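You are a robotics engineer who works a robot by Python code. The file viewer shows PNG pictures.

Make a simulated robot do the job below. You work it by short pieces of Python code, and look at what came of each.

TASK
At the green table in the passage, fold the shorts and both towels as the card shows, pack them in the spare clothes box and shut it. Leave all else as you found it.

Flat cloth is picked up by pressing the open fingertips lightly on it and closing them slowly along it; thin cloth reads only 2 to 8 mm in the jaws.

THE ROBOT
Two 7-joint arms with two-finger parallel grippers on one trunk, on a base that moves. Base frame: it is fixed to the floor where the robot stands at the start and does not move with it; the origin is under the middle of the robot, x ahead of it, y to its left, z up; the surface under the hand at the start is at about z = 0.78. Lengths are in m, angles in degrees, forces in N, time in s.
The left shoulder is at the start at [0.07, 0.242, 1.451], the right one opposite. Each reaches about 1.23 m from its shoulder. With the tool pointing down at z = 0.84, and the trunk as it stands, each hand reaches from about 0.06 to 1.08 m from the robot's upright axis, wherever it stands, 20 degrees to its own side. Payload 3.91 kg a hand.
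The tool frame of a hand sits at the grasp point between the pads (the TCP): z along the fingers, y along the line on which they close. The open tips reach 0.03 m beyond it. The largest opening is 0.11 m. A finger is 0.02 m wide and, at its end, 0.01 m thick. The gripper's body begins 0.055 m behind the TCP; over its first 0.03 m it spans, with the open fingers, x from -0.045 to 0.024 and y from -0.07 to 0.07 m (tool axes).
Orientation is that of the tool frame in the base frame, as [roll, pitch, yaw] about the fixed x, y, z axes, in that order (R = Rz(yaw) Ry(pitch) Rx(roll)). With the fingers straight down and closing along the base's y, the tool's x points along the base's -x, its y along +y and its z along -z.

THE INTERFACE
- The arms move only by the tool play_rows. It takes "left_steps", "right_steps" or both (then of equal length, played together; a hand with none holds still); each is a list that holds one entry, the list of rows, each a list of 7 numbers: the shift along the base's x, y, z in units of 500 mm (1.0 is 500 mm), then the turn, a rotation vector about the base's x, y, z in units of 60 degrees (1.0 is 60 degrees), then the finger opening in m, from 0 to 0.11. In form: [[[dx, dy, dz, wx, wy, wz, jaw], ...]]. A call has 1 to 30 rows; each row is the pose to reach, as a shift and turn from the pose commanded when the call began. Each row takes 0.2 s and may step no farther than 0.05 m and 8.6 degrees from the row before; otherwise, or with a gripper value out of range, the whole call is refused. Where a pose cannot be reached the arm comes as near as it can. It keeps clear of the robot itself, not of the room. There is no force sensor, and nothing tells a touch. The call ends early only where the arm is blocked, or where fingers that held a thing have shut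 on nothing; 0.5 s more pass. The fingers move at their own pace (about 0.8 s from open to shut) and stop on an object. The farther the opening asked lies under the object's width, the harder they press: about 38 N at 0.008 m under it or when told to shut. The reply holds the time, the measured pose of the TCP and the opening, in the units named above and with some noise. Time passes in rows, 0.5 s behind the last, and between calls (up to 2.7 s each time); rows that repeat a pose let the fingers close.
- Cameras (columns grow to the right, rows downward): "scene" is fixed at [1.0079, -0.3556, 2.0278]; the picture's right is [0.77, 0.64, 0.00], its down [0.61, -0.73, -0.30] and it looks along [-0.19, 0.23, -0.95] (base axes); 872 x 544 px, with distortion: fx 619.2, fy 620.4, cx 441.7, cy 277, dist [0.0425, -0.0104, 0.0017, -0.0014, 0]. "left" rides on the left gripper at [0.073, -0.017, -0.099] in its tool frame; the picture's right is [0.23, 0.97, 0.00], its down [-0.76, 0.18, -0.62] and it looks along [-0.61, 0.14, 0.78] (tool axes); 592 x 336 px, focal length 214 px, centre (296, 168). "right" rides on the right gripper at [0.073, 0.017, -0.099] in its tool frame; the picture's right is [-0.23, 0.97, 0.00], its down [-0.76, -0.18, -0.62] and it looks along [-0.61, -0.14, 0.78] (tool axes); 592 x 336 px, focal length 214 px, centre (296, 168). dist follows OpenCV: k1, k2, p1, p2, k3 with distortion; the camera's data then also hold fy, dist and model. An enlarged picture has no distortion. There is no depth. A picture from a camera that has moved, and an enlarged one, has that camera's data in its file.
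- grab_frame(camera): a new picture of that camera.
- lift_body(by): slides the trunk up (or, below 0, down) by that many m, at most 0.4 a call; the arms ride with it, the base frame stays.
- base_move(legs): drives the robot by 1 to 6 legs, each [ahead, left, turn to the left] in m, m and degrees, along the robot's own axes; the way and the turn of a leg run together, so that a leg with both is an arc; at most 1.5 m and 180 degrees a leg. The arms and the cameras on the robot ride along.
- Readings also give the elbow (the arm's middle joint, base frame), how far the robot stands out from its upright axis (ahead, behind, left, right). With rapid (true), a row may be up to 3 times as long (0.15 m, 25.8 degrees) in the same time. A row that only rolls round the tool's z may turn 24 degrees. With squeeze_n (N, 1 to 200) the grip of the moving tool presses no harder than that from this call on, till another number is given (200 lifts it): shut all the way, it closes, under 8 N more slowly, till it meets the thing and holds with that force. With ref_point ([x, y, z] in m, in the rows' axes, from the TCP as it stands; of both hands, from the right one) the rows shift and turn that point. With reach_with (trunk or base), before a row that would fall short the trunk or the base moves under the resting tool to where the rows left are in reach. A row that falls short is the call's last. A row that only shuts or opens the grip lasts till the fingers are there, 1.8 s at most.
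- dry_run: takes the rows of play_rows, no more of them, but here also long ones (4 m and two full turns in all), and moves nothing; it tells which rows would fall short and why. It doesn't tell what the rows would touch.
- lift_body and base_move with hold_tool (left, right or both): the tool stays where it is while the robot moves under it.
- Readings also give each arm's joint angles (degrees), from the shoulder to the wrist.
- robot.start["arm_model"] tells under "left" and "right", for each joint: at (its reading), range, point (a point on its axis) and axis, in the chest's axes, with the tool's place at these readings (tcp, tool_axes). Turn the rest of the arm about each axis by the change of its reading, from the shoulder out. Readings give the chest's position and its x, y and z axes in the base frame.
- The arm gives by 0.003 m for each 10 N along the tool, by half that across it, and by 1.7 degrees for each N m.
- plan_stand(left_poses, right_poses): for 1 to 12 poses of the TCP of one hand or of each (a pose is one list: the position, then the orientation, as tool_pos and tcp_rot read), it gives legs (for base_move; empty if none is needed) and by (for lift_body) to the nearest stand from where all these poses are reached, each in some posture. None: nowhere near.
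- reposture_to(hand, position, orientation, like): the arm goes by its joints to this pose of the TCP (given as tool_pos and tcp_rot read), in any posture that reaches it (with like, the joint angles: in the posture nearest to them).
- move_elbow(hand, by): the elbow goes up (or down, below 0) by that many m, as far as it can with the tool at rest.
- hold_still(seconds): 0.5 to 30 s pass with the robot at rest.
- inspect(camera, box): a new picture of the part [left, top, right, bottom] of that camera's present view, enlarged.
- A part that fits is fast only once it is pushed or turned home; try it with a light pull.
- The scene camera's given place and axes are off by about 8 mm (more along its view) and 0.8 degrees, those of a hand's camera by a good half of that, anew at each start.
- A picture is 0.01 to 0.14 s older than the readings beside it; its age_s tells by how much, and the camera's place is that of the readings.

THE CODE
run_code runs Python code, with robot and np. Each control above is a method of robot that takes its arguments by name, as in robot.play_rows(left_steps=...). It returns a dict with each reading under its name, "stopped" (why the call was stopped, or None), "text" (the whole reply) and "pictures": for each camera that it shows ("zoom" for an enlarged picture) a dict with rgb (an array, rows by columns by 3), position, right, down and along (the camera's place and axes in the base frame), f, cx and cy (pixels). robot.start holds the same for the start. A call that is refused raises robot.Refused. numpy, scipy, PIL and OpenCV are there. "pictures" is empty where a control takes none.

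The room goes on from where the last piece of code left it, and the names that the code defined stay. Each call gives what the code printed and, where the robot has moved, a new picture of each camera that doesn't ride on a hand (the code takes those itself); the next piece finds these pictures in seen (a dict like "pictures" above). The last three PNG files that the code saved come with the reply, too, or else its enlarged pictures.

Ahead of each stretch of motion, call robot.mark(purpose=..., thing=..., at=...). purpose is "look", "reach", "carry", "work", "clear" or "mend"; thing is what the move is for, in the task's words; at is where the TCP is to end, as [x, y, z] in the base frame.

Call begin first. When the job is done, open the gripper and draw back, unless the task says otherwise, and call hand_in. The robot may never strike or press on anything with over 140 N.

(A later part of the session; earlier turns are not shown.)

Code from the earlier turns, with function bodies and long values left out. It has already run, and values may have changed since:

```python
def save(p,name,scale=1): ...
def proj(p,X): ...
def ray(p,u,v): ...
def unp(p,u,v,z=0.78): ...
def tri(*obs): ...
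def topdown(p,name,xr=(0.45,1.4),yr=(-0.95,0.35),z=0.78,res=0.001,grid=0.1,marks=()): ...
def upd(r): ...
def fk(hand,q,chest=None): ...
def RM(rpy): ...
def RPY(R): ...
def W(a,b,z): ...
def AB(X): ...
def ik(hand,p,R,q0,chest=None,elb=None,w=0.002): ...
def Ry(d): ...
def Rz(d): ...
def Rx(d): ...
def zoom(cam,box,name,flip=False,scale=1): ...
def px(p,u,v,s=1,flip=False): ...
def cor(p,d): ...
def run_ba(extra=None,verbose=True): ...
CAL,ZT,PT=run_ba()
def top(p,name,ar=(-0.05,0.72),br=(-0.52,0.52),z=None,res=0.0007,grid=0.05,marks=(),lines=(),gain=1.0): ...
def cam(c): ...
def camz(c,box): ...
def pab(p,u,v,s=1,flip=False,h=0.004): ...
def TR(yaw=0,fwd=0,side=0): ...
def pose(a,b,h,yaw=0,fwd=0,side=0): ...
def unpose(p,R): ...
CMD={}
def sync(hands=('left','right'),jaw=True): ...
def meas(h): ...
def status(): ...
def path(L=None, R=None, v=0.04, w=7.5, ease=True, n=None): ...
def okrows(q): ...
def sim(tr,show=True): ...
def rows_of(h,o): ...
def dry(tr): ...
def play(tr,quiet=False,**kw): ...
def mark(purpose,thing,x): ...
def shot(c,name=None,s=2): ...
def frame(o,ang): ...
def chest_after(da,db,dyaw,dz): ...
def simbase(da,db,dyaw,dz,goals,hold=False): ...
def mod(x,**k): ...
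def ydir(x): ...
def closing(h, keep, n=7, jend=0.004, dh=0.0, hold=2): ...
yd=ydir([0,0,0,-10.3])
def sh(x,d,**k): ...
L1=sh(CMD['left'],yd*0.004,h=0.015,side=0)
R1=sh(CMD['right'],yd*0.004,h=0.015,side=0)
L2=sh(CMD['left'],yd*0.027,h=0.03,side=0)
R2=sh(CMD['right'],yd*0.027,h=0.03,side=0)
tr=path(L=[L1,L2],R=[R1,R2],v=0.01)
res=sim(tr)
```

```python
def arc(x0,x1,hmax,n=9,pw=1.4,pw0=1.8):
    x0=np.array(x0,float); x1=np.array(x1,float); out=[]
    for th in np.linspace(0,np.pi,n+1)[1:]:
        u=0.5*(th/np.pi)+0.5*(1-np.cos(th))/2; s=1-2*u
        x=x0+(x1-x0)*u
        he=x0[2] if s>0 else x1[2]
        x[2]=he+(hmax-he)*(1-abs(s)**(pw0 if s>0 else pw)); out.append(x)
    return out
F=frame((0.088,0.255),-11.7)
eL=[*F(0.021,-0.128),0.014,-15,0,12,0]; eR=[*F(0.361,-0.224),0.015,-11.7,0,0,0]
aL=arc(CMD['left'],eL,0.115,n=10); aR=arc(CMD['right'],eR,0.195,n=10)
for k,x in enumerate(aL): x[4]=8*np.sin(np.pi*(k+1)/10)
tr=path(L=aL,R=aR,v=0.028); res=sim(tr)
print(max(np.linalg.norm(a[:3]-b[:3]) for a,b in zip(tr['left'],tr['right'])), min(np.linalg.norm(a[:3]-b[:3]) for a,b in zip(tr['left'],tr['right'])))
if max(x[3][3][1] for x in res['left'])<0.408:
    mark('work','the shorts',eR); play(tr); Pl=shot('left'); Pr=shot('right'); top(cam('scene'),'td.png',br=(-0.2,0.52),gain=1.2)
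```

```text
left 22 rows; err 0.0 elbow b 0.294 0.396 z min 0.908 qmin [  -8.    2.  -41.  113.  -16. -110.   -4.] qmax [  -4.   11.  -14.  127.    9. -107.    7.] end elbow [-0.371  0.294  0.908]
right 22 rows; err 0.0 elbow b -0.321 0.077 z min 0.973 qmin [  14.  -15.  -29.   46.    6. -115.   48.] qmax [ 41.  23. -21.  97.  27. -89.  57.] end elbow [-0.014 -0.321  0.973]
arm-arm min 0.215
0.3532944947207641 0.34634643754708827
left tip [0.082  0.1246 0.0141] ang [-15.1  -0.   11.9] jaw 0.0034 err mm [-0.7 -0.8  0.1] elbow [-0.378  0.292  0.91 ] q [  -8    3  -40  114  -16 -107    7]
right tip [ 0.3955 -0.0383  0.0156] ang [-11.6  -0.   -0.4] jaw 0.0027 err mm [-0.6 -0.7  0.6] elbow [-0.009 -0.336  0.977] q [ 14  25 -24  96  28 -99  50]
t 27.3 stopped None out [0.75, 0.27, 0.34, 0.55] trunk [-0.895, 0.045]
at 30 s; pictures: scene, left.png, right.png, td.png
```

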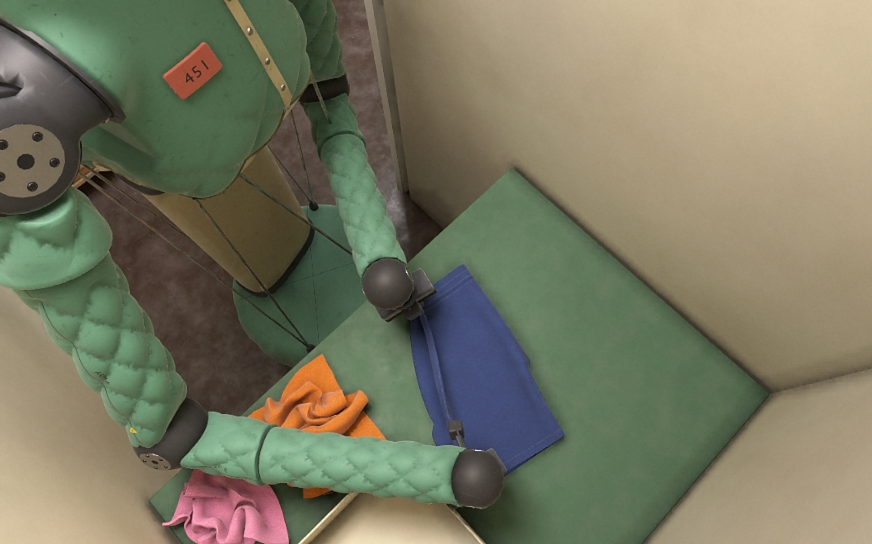

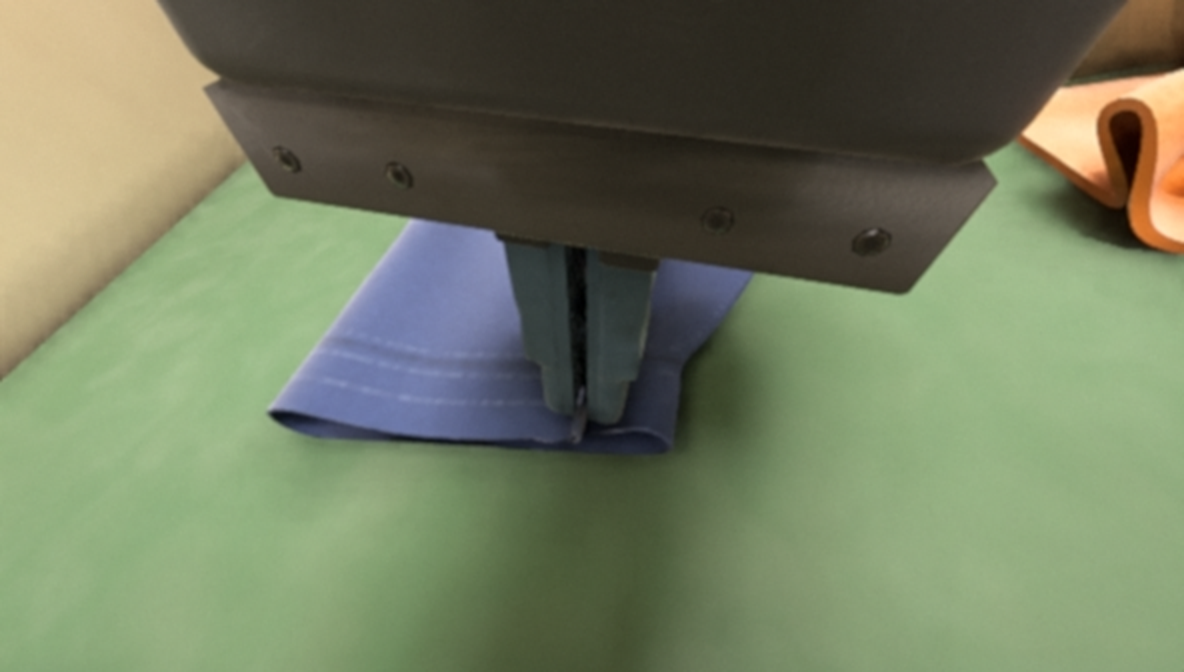

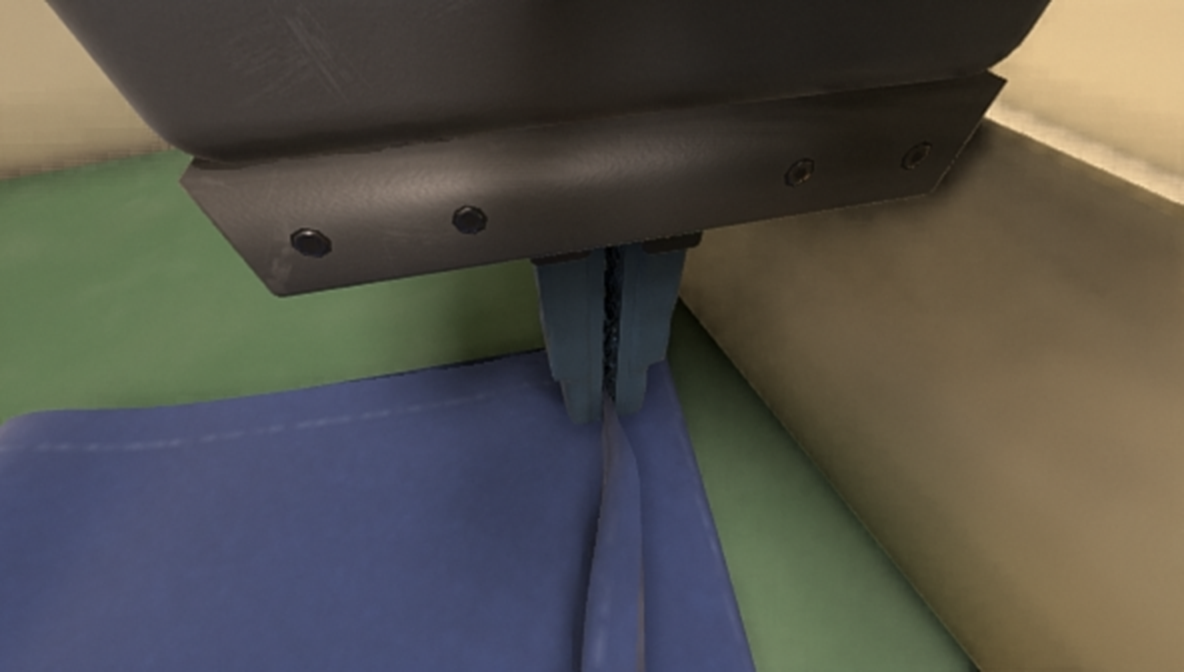

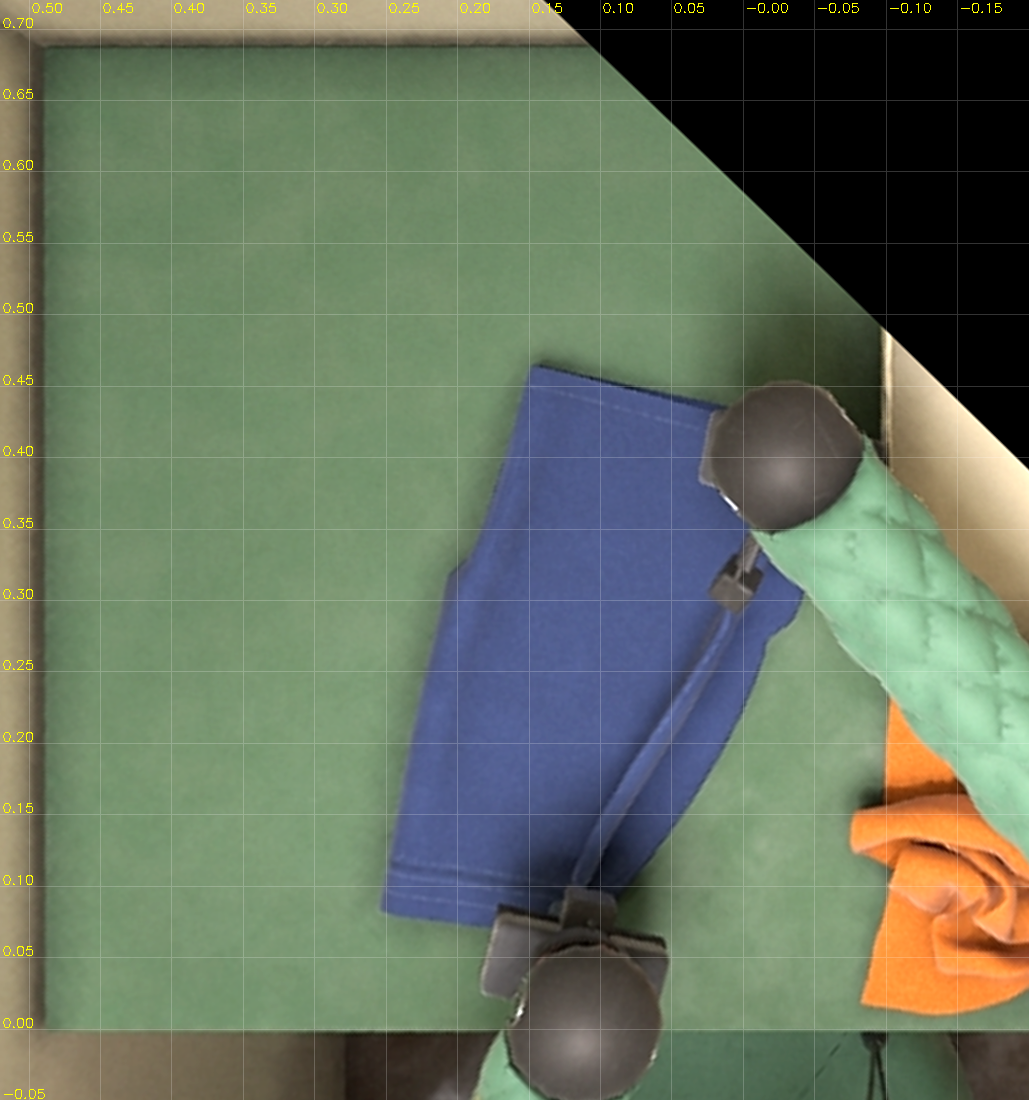

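```python
xL=CMD['left'].copy(); xR=CMD['right'].copy()
yl=ydir(xL); yr=ydir(xR)
oL=np.array([mod(xL,jaw=0.016),mod(xL,jaw=0.03),sh(xL,-yl*0.008,jaw=0.036,dh=0.004),sh(xL,-yl*0.018,jaw=0.04,dh=0.012),sh(xL,-yl*0.022,jaw=0.04,dh=0.03),sh(xL,-yl*0.022,jaw=0.044,dh=0.055,side=6,da=-0.01)])
oR=np.array([mod(xR,jaw=0.016),mod(xR,jaw=0.03,dh=0.002),mod(xR,jaw=0.04,dh=0.008),sh(xR,-yr*0.002,jaw=0.044,dh=0.018),sh(xR,-yr*0.002,jaw=0.044,dh=0.04),sh(xR,-yr*0.0,jaw=0.044,dh=0.07,da=-0.01,fwd=4)])
tr={'left':oL,'right':oR}; sim(tr)
mark('clear','the shorts',oR[-1]); play(tr); Pl=shot('left'); Pr=shot('right'); top(cam('scene'),'td.png',br=(-0.2,0.52),gain=1.2);
```

```text
left 6 rows; err 0.0 elbow b 0.268 0.292 z min 0.909 qmin [  -8.   -0.  -42.  113.  -17. -113.    5.] qmax [  -7.    2.  -39.  119.  -12. -107.    7.] end elbow [-0.377  0.268  0.911]
right 6 rows; err 0.0 elbow b -0.348 -0.332 z min 0.978 qmin [  15.   25.  -24.   95.   28. -103.   50.] qmax [ 15.  26. -23. 103.  30. -98.  53.] end elbow [-0.006 -0.348  0.984]
arm-arm min 0.279
left tip [0.0661 0.1039 0.0691] ang [-15.1  -0.2   6.1] jaw 0.0445 err mm [-0.8 -0.3  0.1] elbow [-0.382  0.268  0.911] q [  -9    0  -39  120  -12 -113    5]
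right tip [ 0.3847 -0.0378  0.0857] ang [-11.4   3.8   0.1] jaw 0.0439 err mm [-1.4 -0.2  0.7] elbow [-0.009 -0.35   0.982] q [  14   26  -23  105   28 -104   53]
t 36.8 stopped None out [0.73, 0.27, 0.32, 0.56] trunk [-0.895, 0.045]
at 37 s; pictures: scene, left.png, right.png, td.png
```

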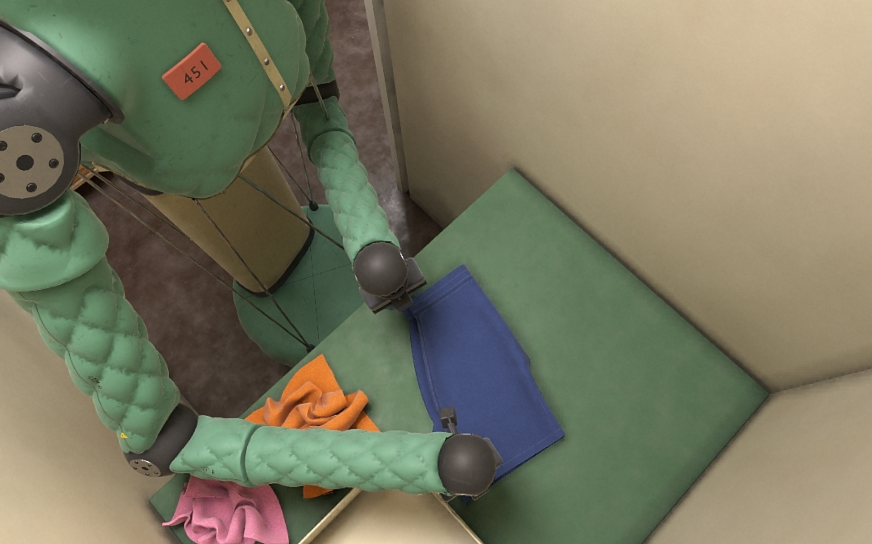

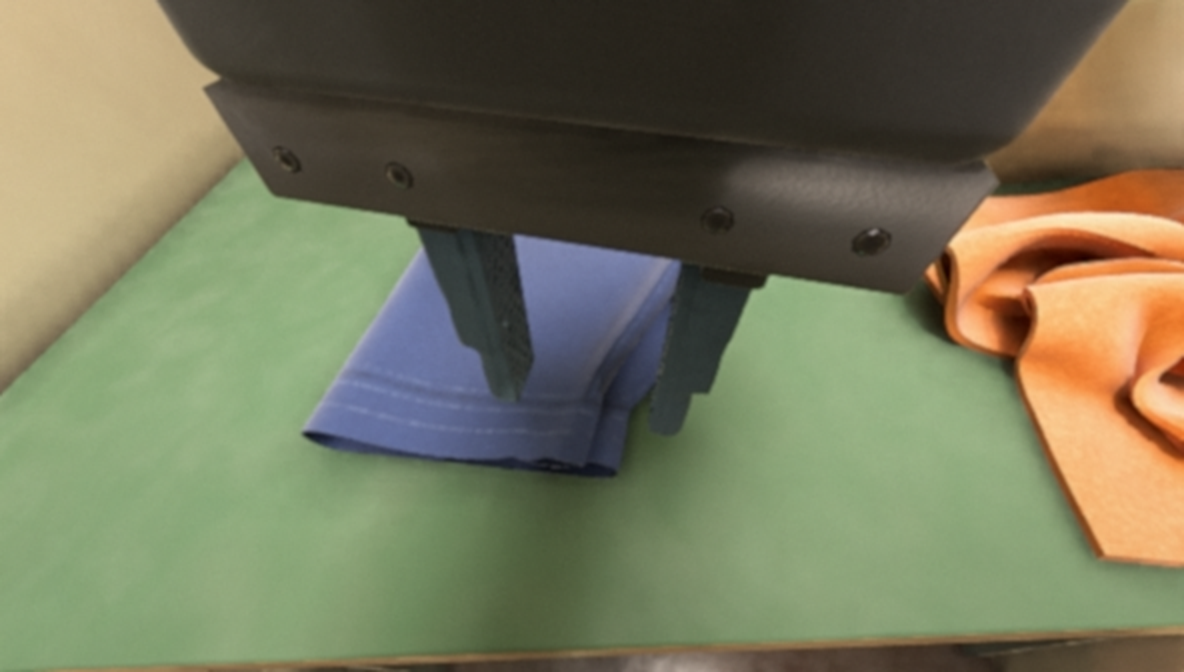

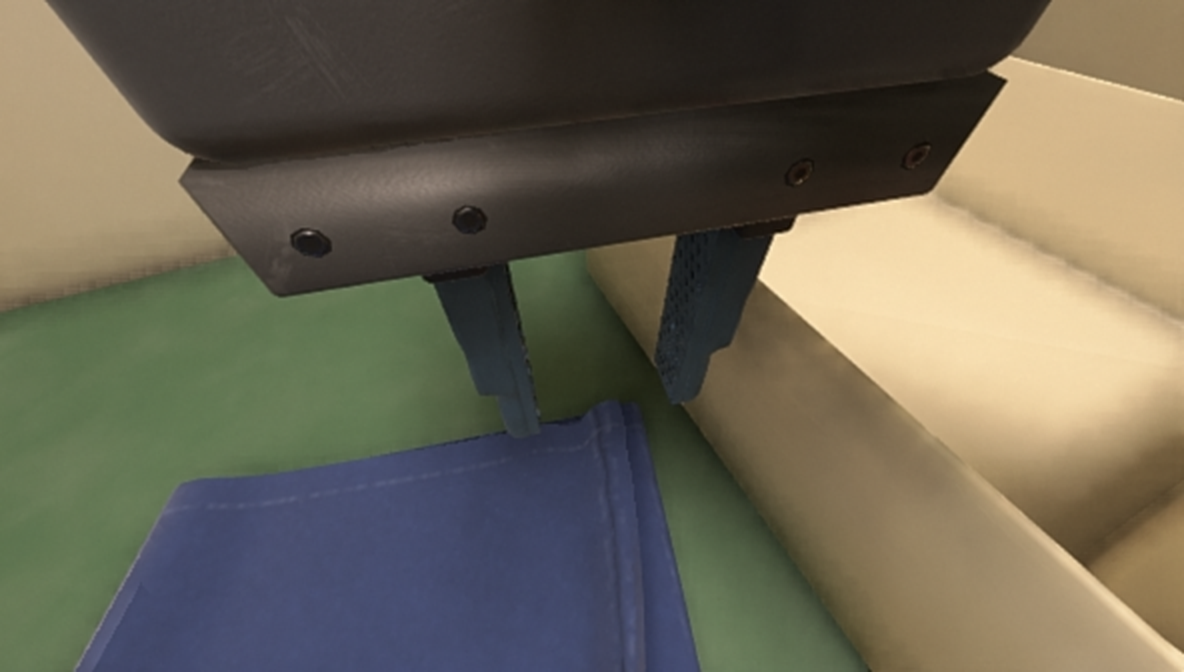

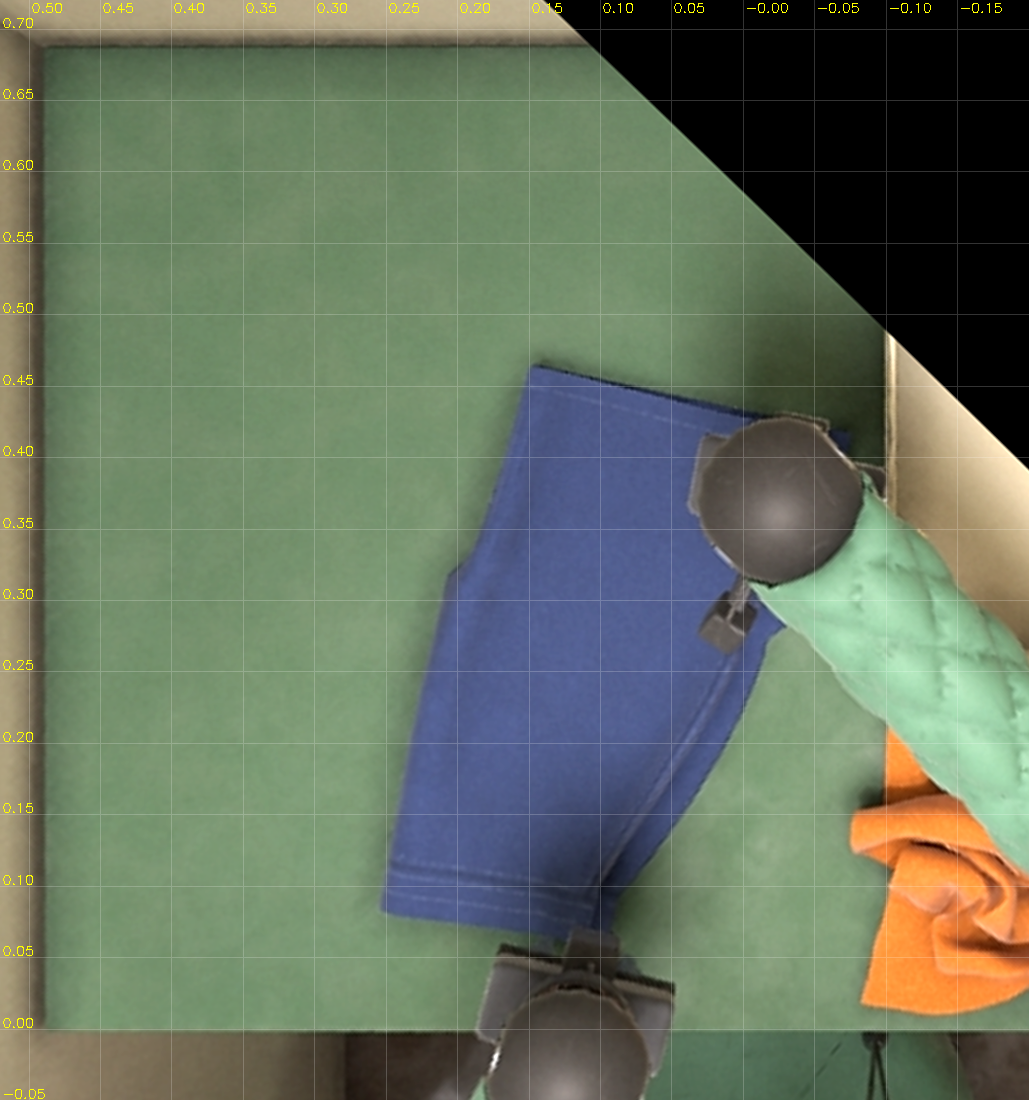

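```python
Zl=cor(zoom('left',[260,80,450,190],'zl.png',True,2),CAL['left']); Zr=cor(zoom('right',[200,0,400,150],'zr.png',True,2),CAL['right'])
Zs=cor(zoom('scene',[380,250,580,480],'zs.png',False,1.6),CAL['scene'])
```

```text
at 37 s; pictures: zl.png, zr.png, zs.png
```

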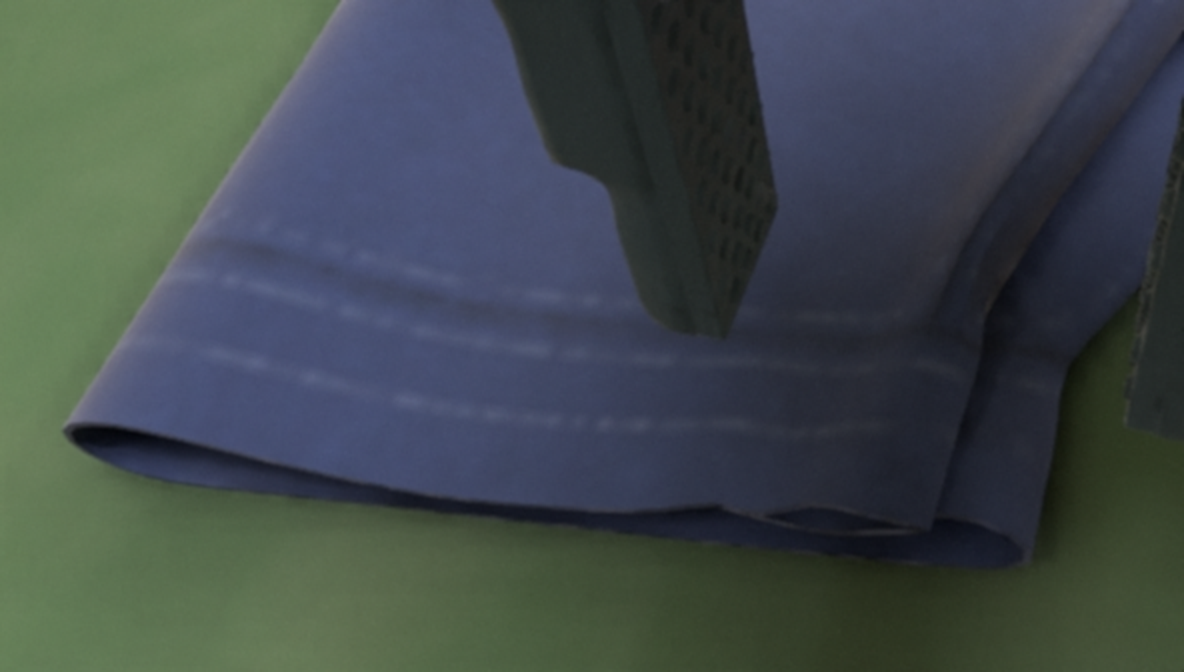

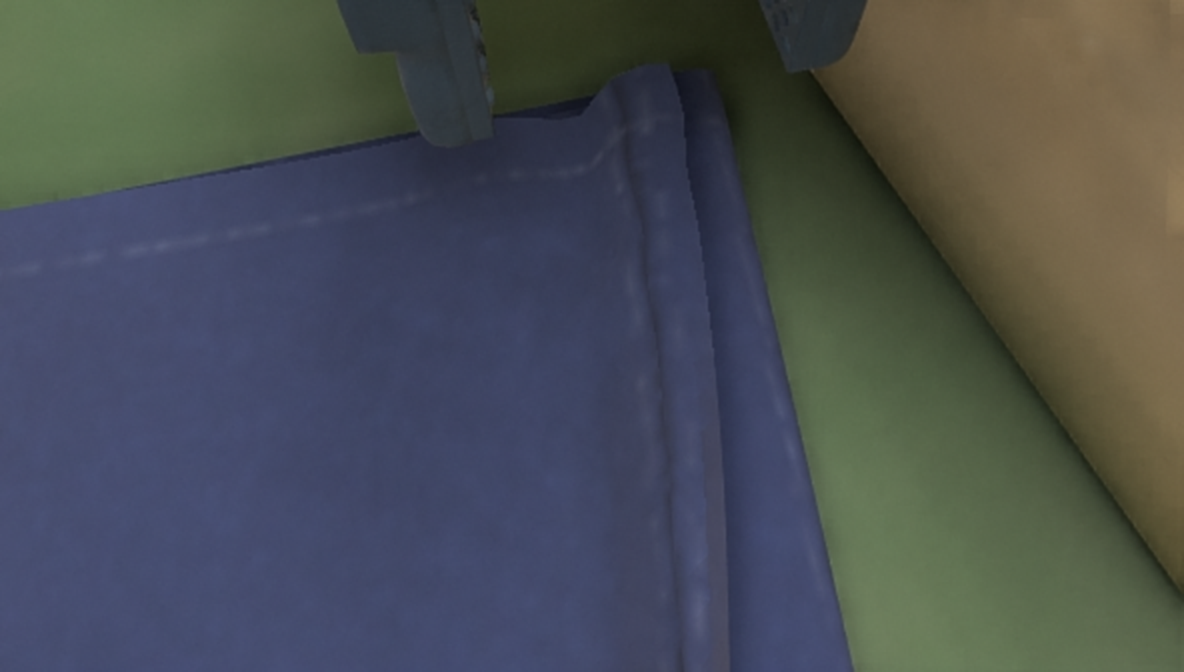

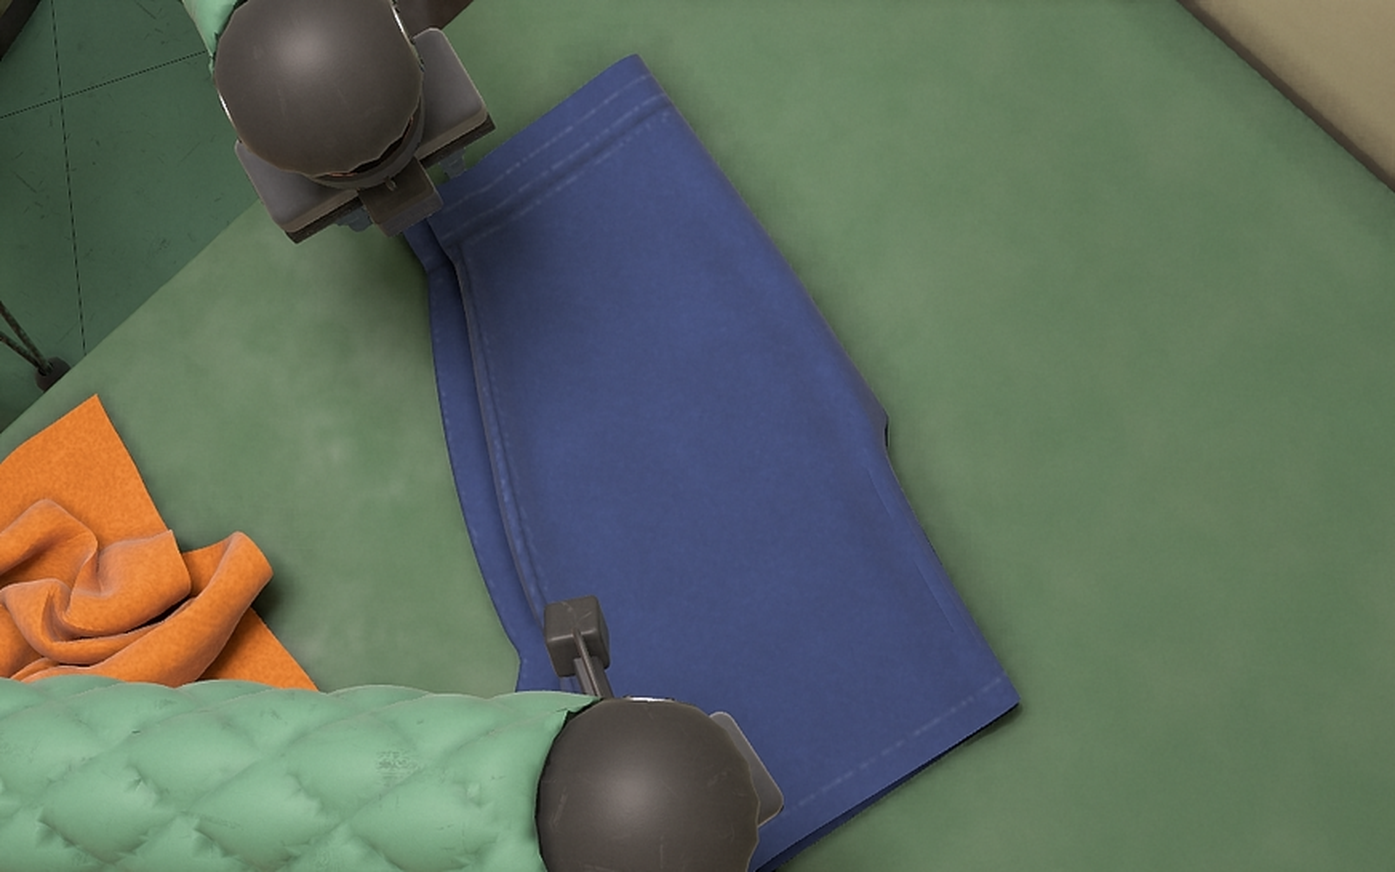

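```python
for n,(u,v,h) in dict(topL=(66,430,.012),topM=(560,513,.007),topR=(930,530,.012),botL=(170,484,.001),botM=(560,528,.001),botR=(990,568,.001),edgeR=(1032,560,.007)).items(): print(n,pab(Zl,u,v,2,True,h).round(4))
for n,(u,v,h) in dict(foldW=(638,55,.012),crotch=(888,420,.008),hemI=(1021,706,.008)).items(): print(n,pab(Zs,u,v,1.6,False,h).round(4))
for n,(u,v,h) in dict(hemO=(714,72,.008)).items(): print(n,pab(Zr,u,v,2,True,h).round(4))
gR=[0.08,0.17,0.03,-100,0,7,0.046]
mR=[0.20,0.09,0.08,-65,3,6,0.046]
pL=[0.06,0.36,0.09,8,8,0,0.05]; mL=[0.06,0.27,0.085,0,5,2,0.05]
tr=path(L=[mL,pL],R=[mR,gR]); res=sim(tr); print(res['right'][-1][0].round())
dry(tr)
```

```text
topL [0.0924 0.2568 0.7915]
topM [0.0737 0.1706 0.7865]
topR [0.0646 0.1114 0.7915]
botL [0.0868 0.2429 0.7805]
botM [0.074  0.1726 0.7805]
botR [0.0627 0.1034 0.7805]
edgeR [0.0611 0.0968 0.7865]
foldW [0.0877 0.2525 0.7915]
crotch [0.3206 0.2043 0.7875]
hemI [0.4666 0.1464 0.7875]
hemO [ 0.4165 -0.0746  0.7875]
left 13 rows; err 0.0 elbow b 0.271 0.34 z min 0.911 qmin [ -14.    0.  -38.  120.  -12. -113.    5.] qmax [  -9.    7.   -9.  129.    4. -106.    6.] end elbow [-0.442  0.34   0.92 ]
right 13 rows; err 0.0 elbow b -0.34 -0.111 z min 0.909 qmin [ -16.   -7.  -27.  105.  -19. -109.   57.] qmax [  13.   25.  -21.  119.   26. -101.  133.] end elbow [-0.345 -0.111  0.927]
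arm-arm min 0.183
[ -16.   -7.  -27.  117.  -19. -101.  133.]
every row is in reach
at 37 s; pictures: scene
```

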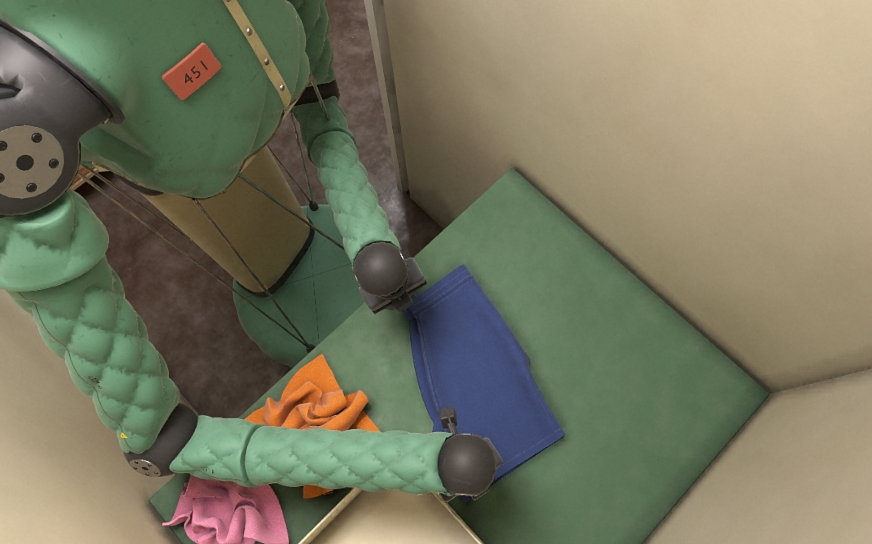

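```python
gR=[0.086,0.165,0.022,-100.5,0,6,0.046]
tr=path(L=[mL,pL],R=[mR,gR])
mark('reach','the shorts',gR); play(tr)
Pl=shot('left'); Pr=shot('right')
```

```text
left tip [0.0599 0.3605 0.0907] ang [7.9 8.  0.1] jaw 0.0505 err mm [-0.1  0.5  0.7] elbow [-0.444  0.34   0.921] q [ -14    8   -9  130    4 -106    6]
right tip [0.0858 0.1649 0.0226] ang [-100.2    0.3    6.2] jaw 0.0469 err mm [-0.2 -0.1  0.6] elbow [-0.314 -0.147  0.918] q [ -13   -3  -29  117  -14 -102  138]
t 40.6 stopped None out [0.5, 0.27, 0.38, 0.31] trunk [-0.895, 0.045]
at 41 s; pictures: scene, left.png, right.png
```

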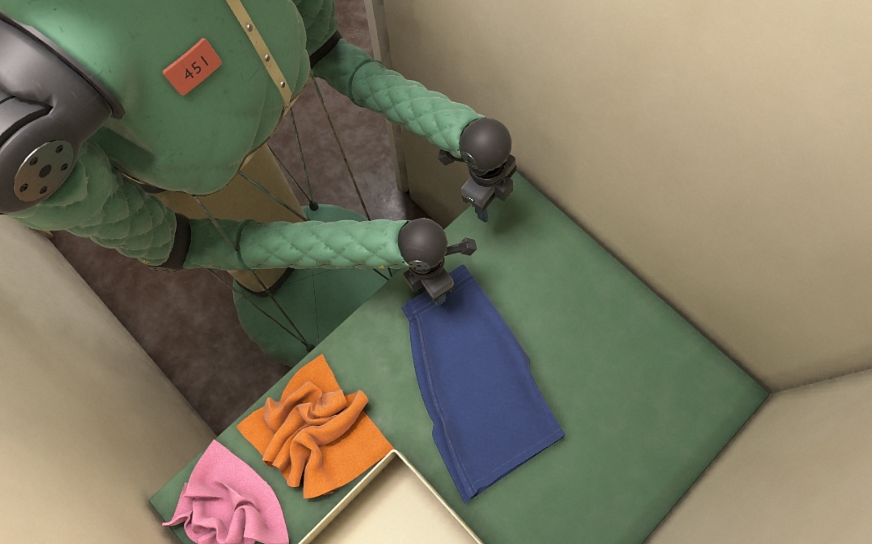

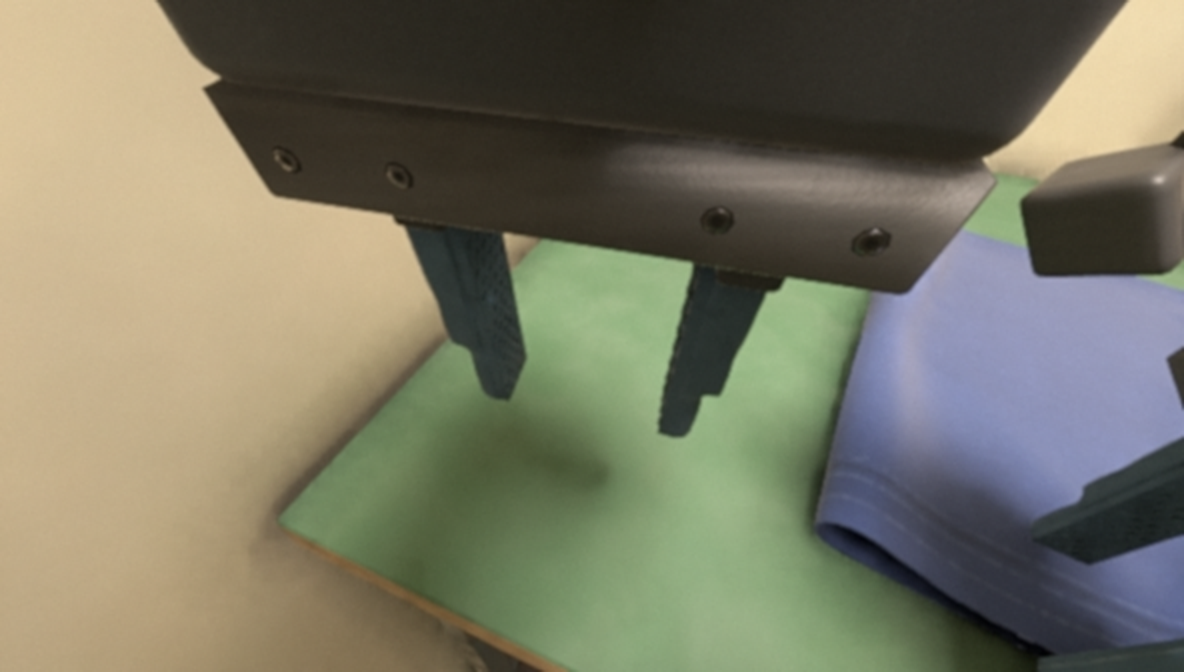

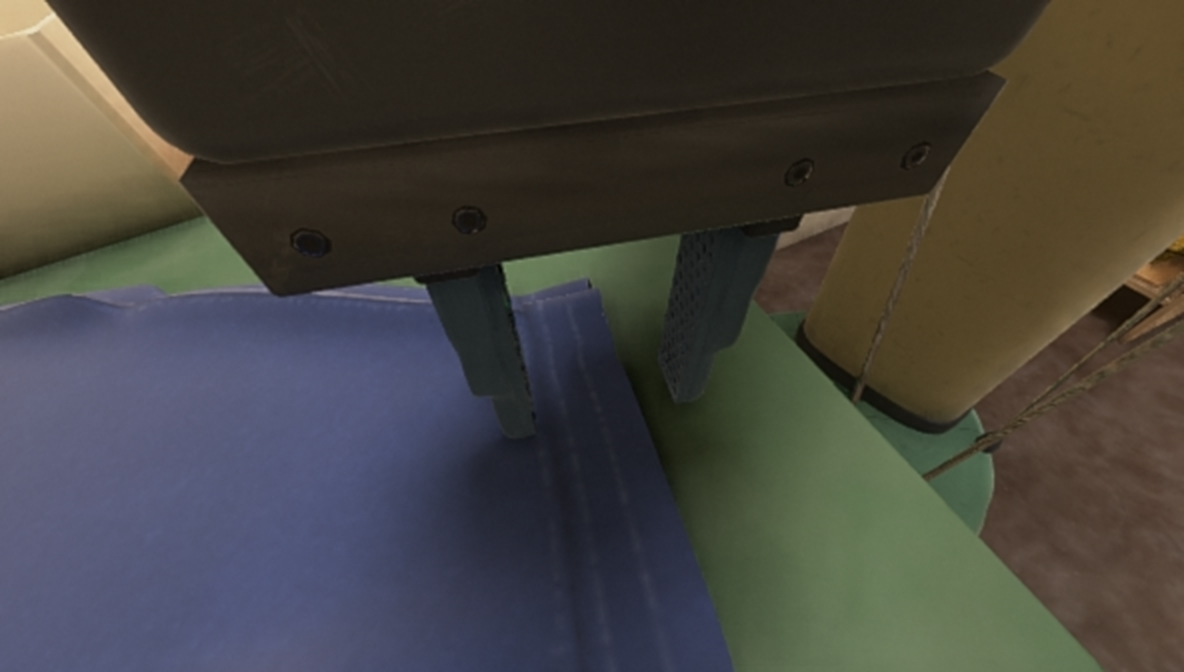

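```python
play(path(R=[mod(CMD['right'],h=0.0015,side=6.5)],v=0.009))
Zr=cor(zoom('right',[200,80,370,180],'zr.png',True,2),CAL['right']); Pl=shot('left')
```

```text
left tip [0.059  0.3601 0.0907] ang [7.9 8.1 0.1] jaw 0.0505 err mm [-1.   0.1  0.7] elbow [-0.445  0.34   0.921] q [ -14    8   -9  130    4 -106    6]
right tip [0.0854 0.1649 0.0046] ang [-100.2   -0.     6.4] jaw 0.0467 err mm [-0.6 -0.1  3.1] elbow [-0.318 -0.15   0.919] q [ -14   -3  -29  115  -14 -100  139]
t 41.6 stopped None out [0.5, 0.27, 0.38, 0.31] trunk [-0.895, 0.045]
at 42 s; pictures: scene, zr.png, left.png
```

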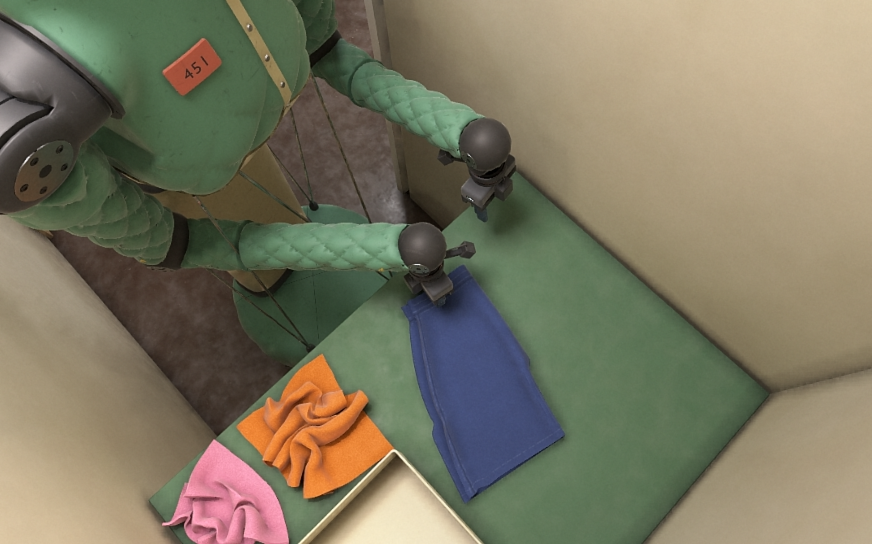

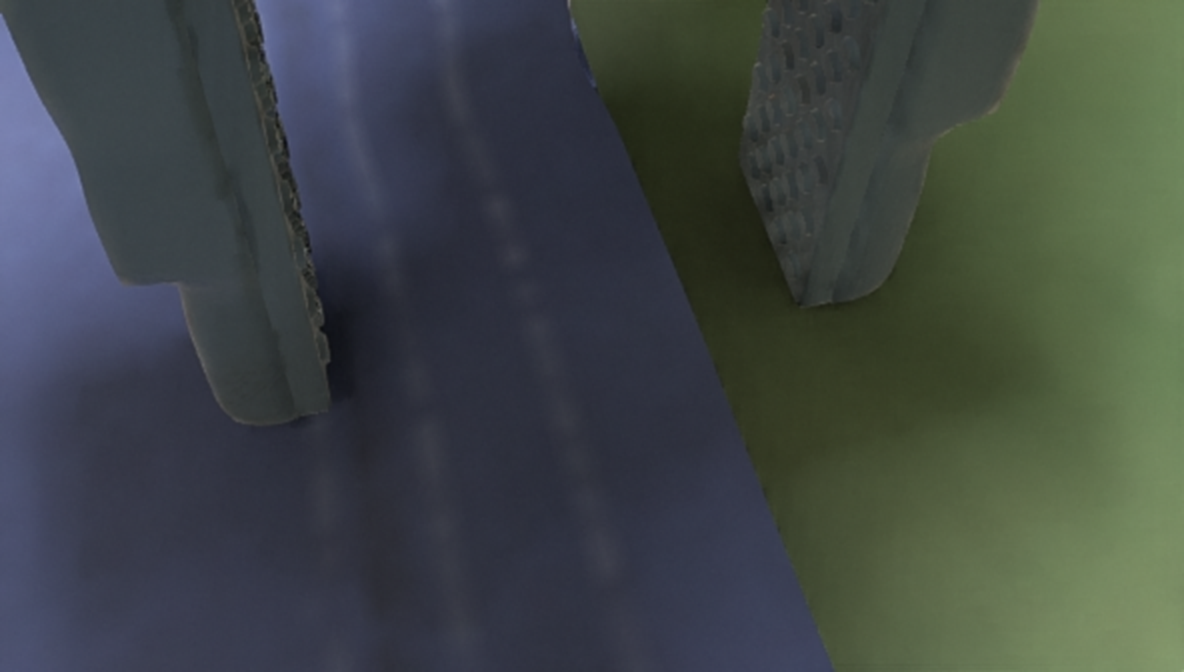

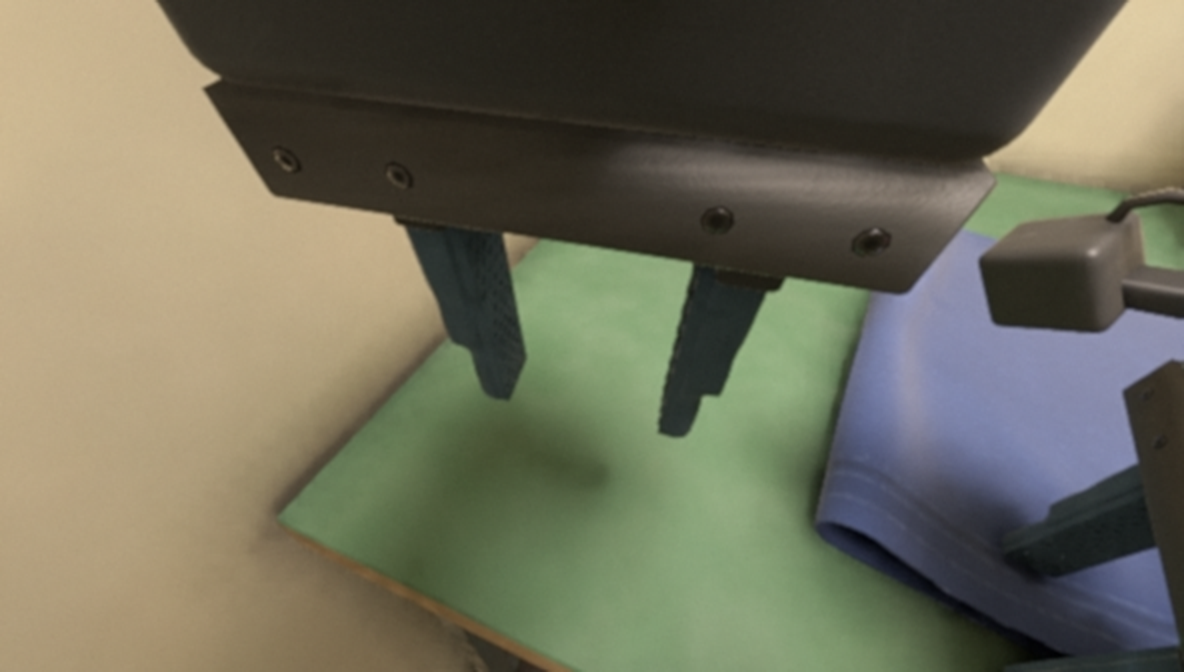

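```python
mark('work','the shorts',CMD['right'])
play({'right':closing('right',+1,n=9,jend=0.008,dh=0.0005)})
Zr=cor(zoom('right',[190,50,390,180],'zr.png',True,2),CAL['right']); Zl=cor(zoom('left',[0,0,220,130],'zl.png',True,2),CAL['left'])
```

```text
left tip [0.059  0.3602 0.0904] ang [7.9 8.1 0.1] jaw 0.0505 err mm [-1.   0.2  0.4] elbow [-0.444  0.34   0.921] q [ -14    8   -9  130    4 -106    6]
right tip [0.1031 0.1624 0.0062] ang [-100.5   -0.     6.7] jaw 0.0097 err mm [-1.6  0.8  4.2] elbow [-0.303 -0.148  0.916] q [ -12   -3  -28  114  -13 -100  138]
t 43.9 stopped None out [0.51, 0.27, 0.38, 0.31] trunk [-0.895, 0.045]
at 44 s; pictures: scene, zr.png, zl.png
```

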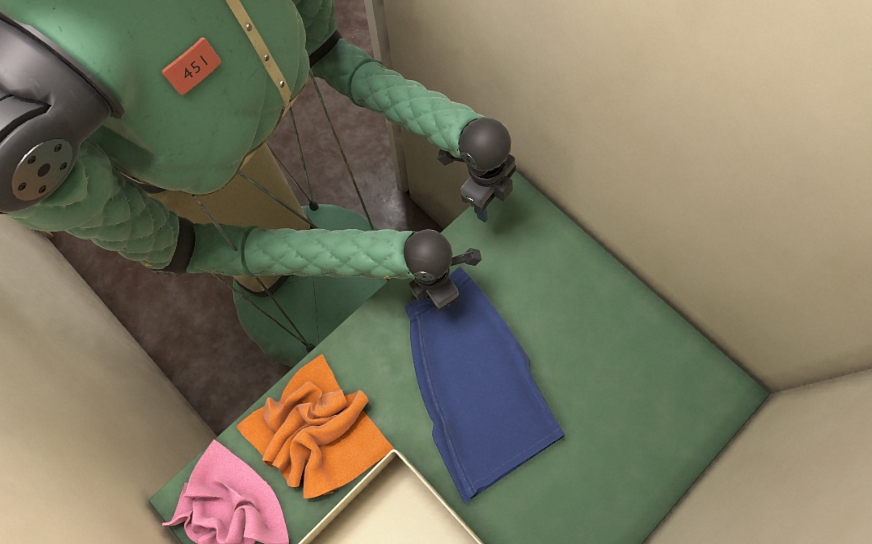

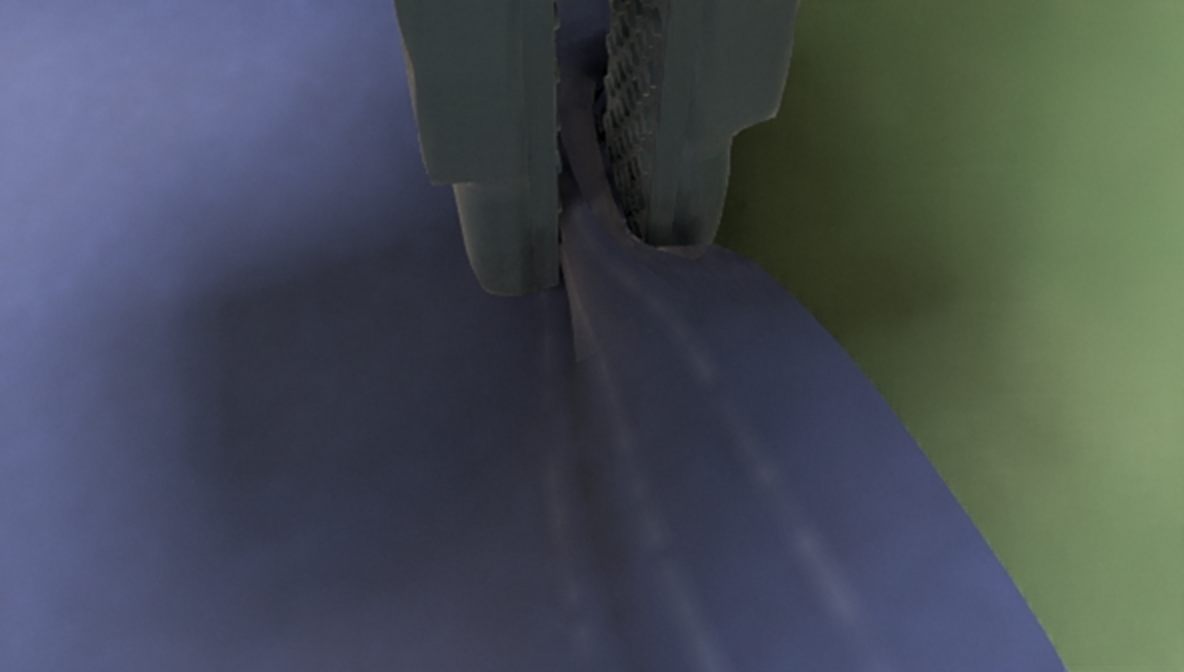

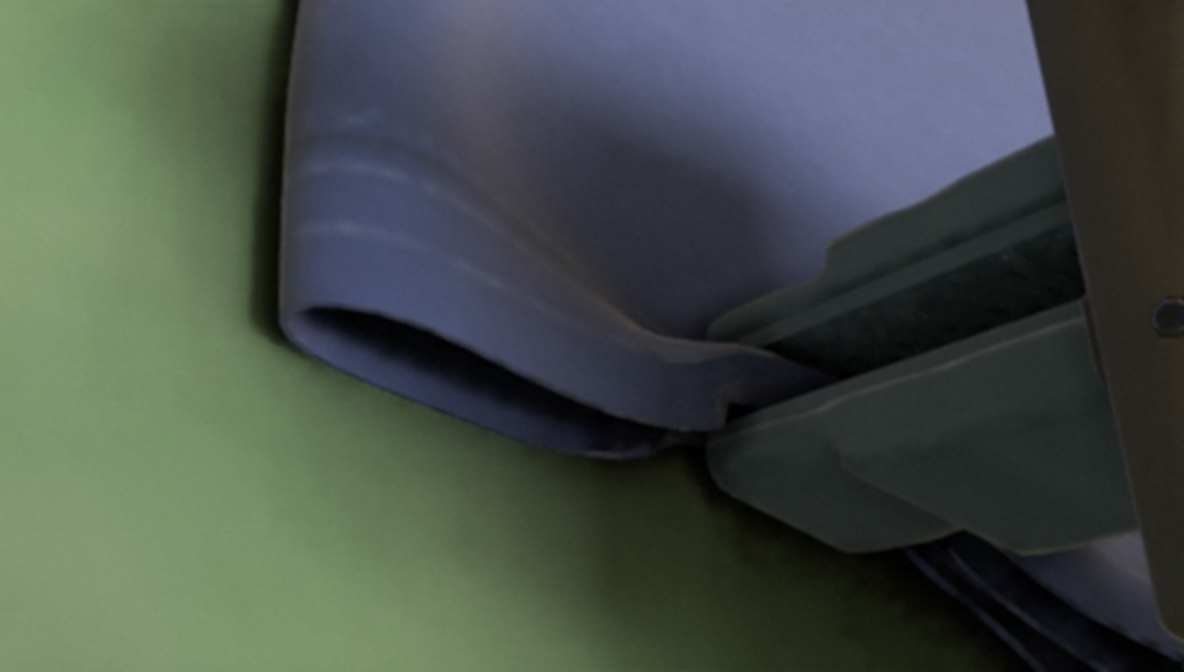

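```python
ud=np.array([np.cos(np.radians(-11.7)),np.sin(np.radians(-11.7))])
x0=CMD['right'].copy(); x0[2]=0.006
e2=sh(x0,ud*0.308,h=0.022,yaw=-102.5,side=-14)
A2=arc(x0,e2,0.137,n=12)
for k,x in enumerate(A2): x[5]=np.interp(k+1,[0,4,7,12],[6.5,16,10,-14])
tr=path(R=A2,v=0.025); res=sim(tr)
k=7
mark('work','the shorts',e2); play({'right':tr['right'][:k]}); Pl=shot('left'); Pr=shot('right'); TRrest=tr['right'][k:]
```

```text
right 18 rows; err 0.0 elbow b -0.144 -0.076 z min 0.91 qmin [ -11.   -3.  -27.   80.  -16. -112.  124.] qmax [  20.   -2.   -4.  119.    6. -100.  138.] end elbow [-0.011 -0.076  0.959]
left tip [0.0588 0.3603 0.0906] ang [7.9 8.1 0.1] jaw 0.0505 err mm [-1.2  0.3  0.6] elbow [-0.446  0.34   0.921] q [ -15    8   -9  130    4 -106    6]
right tip [0.2083 0.1401 0.1228] ang [-1.01e+02  1.00e-01  1.52e+01] jaw 0.0095 err mm [-1.2  0.3  0.9] elbow [-0.21  -0.132  0.909] q [  -2   -2  -25  120  -15 -108  134]
t 45.8 stopped None out [0.59, 0.27, 0.38, 0.31] trunk [-0.895, 0.045]
at 46 s; pictures: scene, left.png, right.png
```

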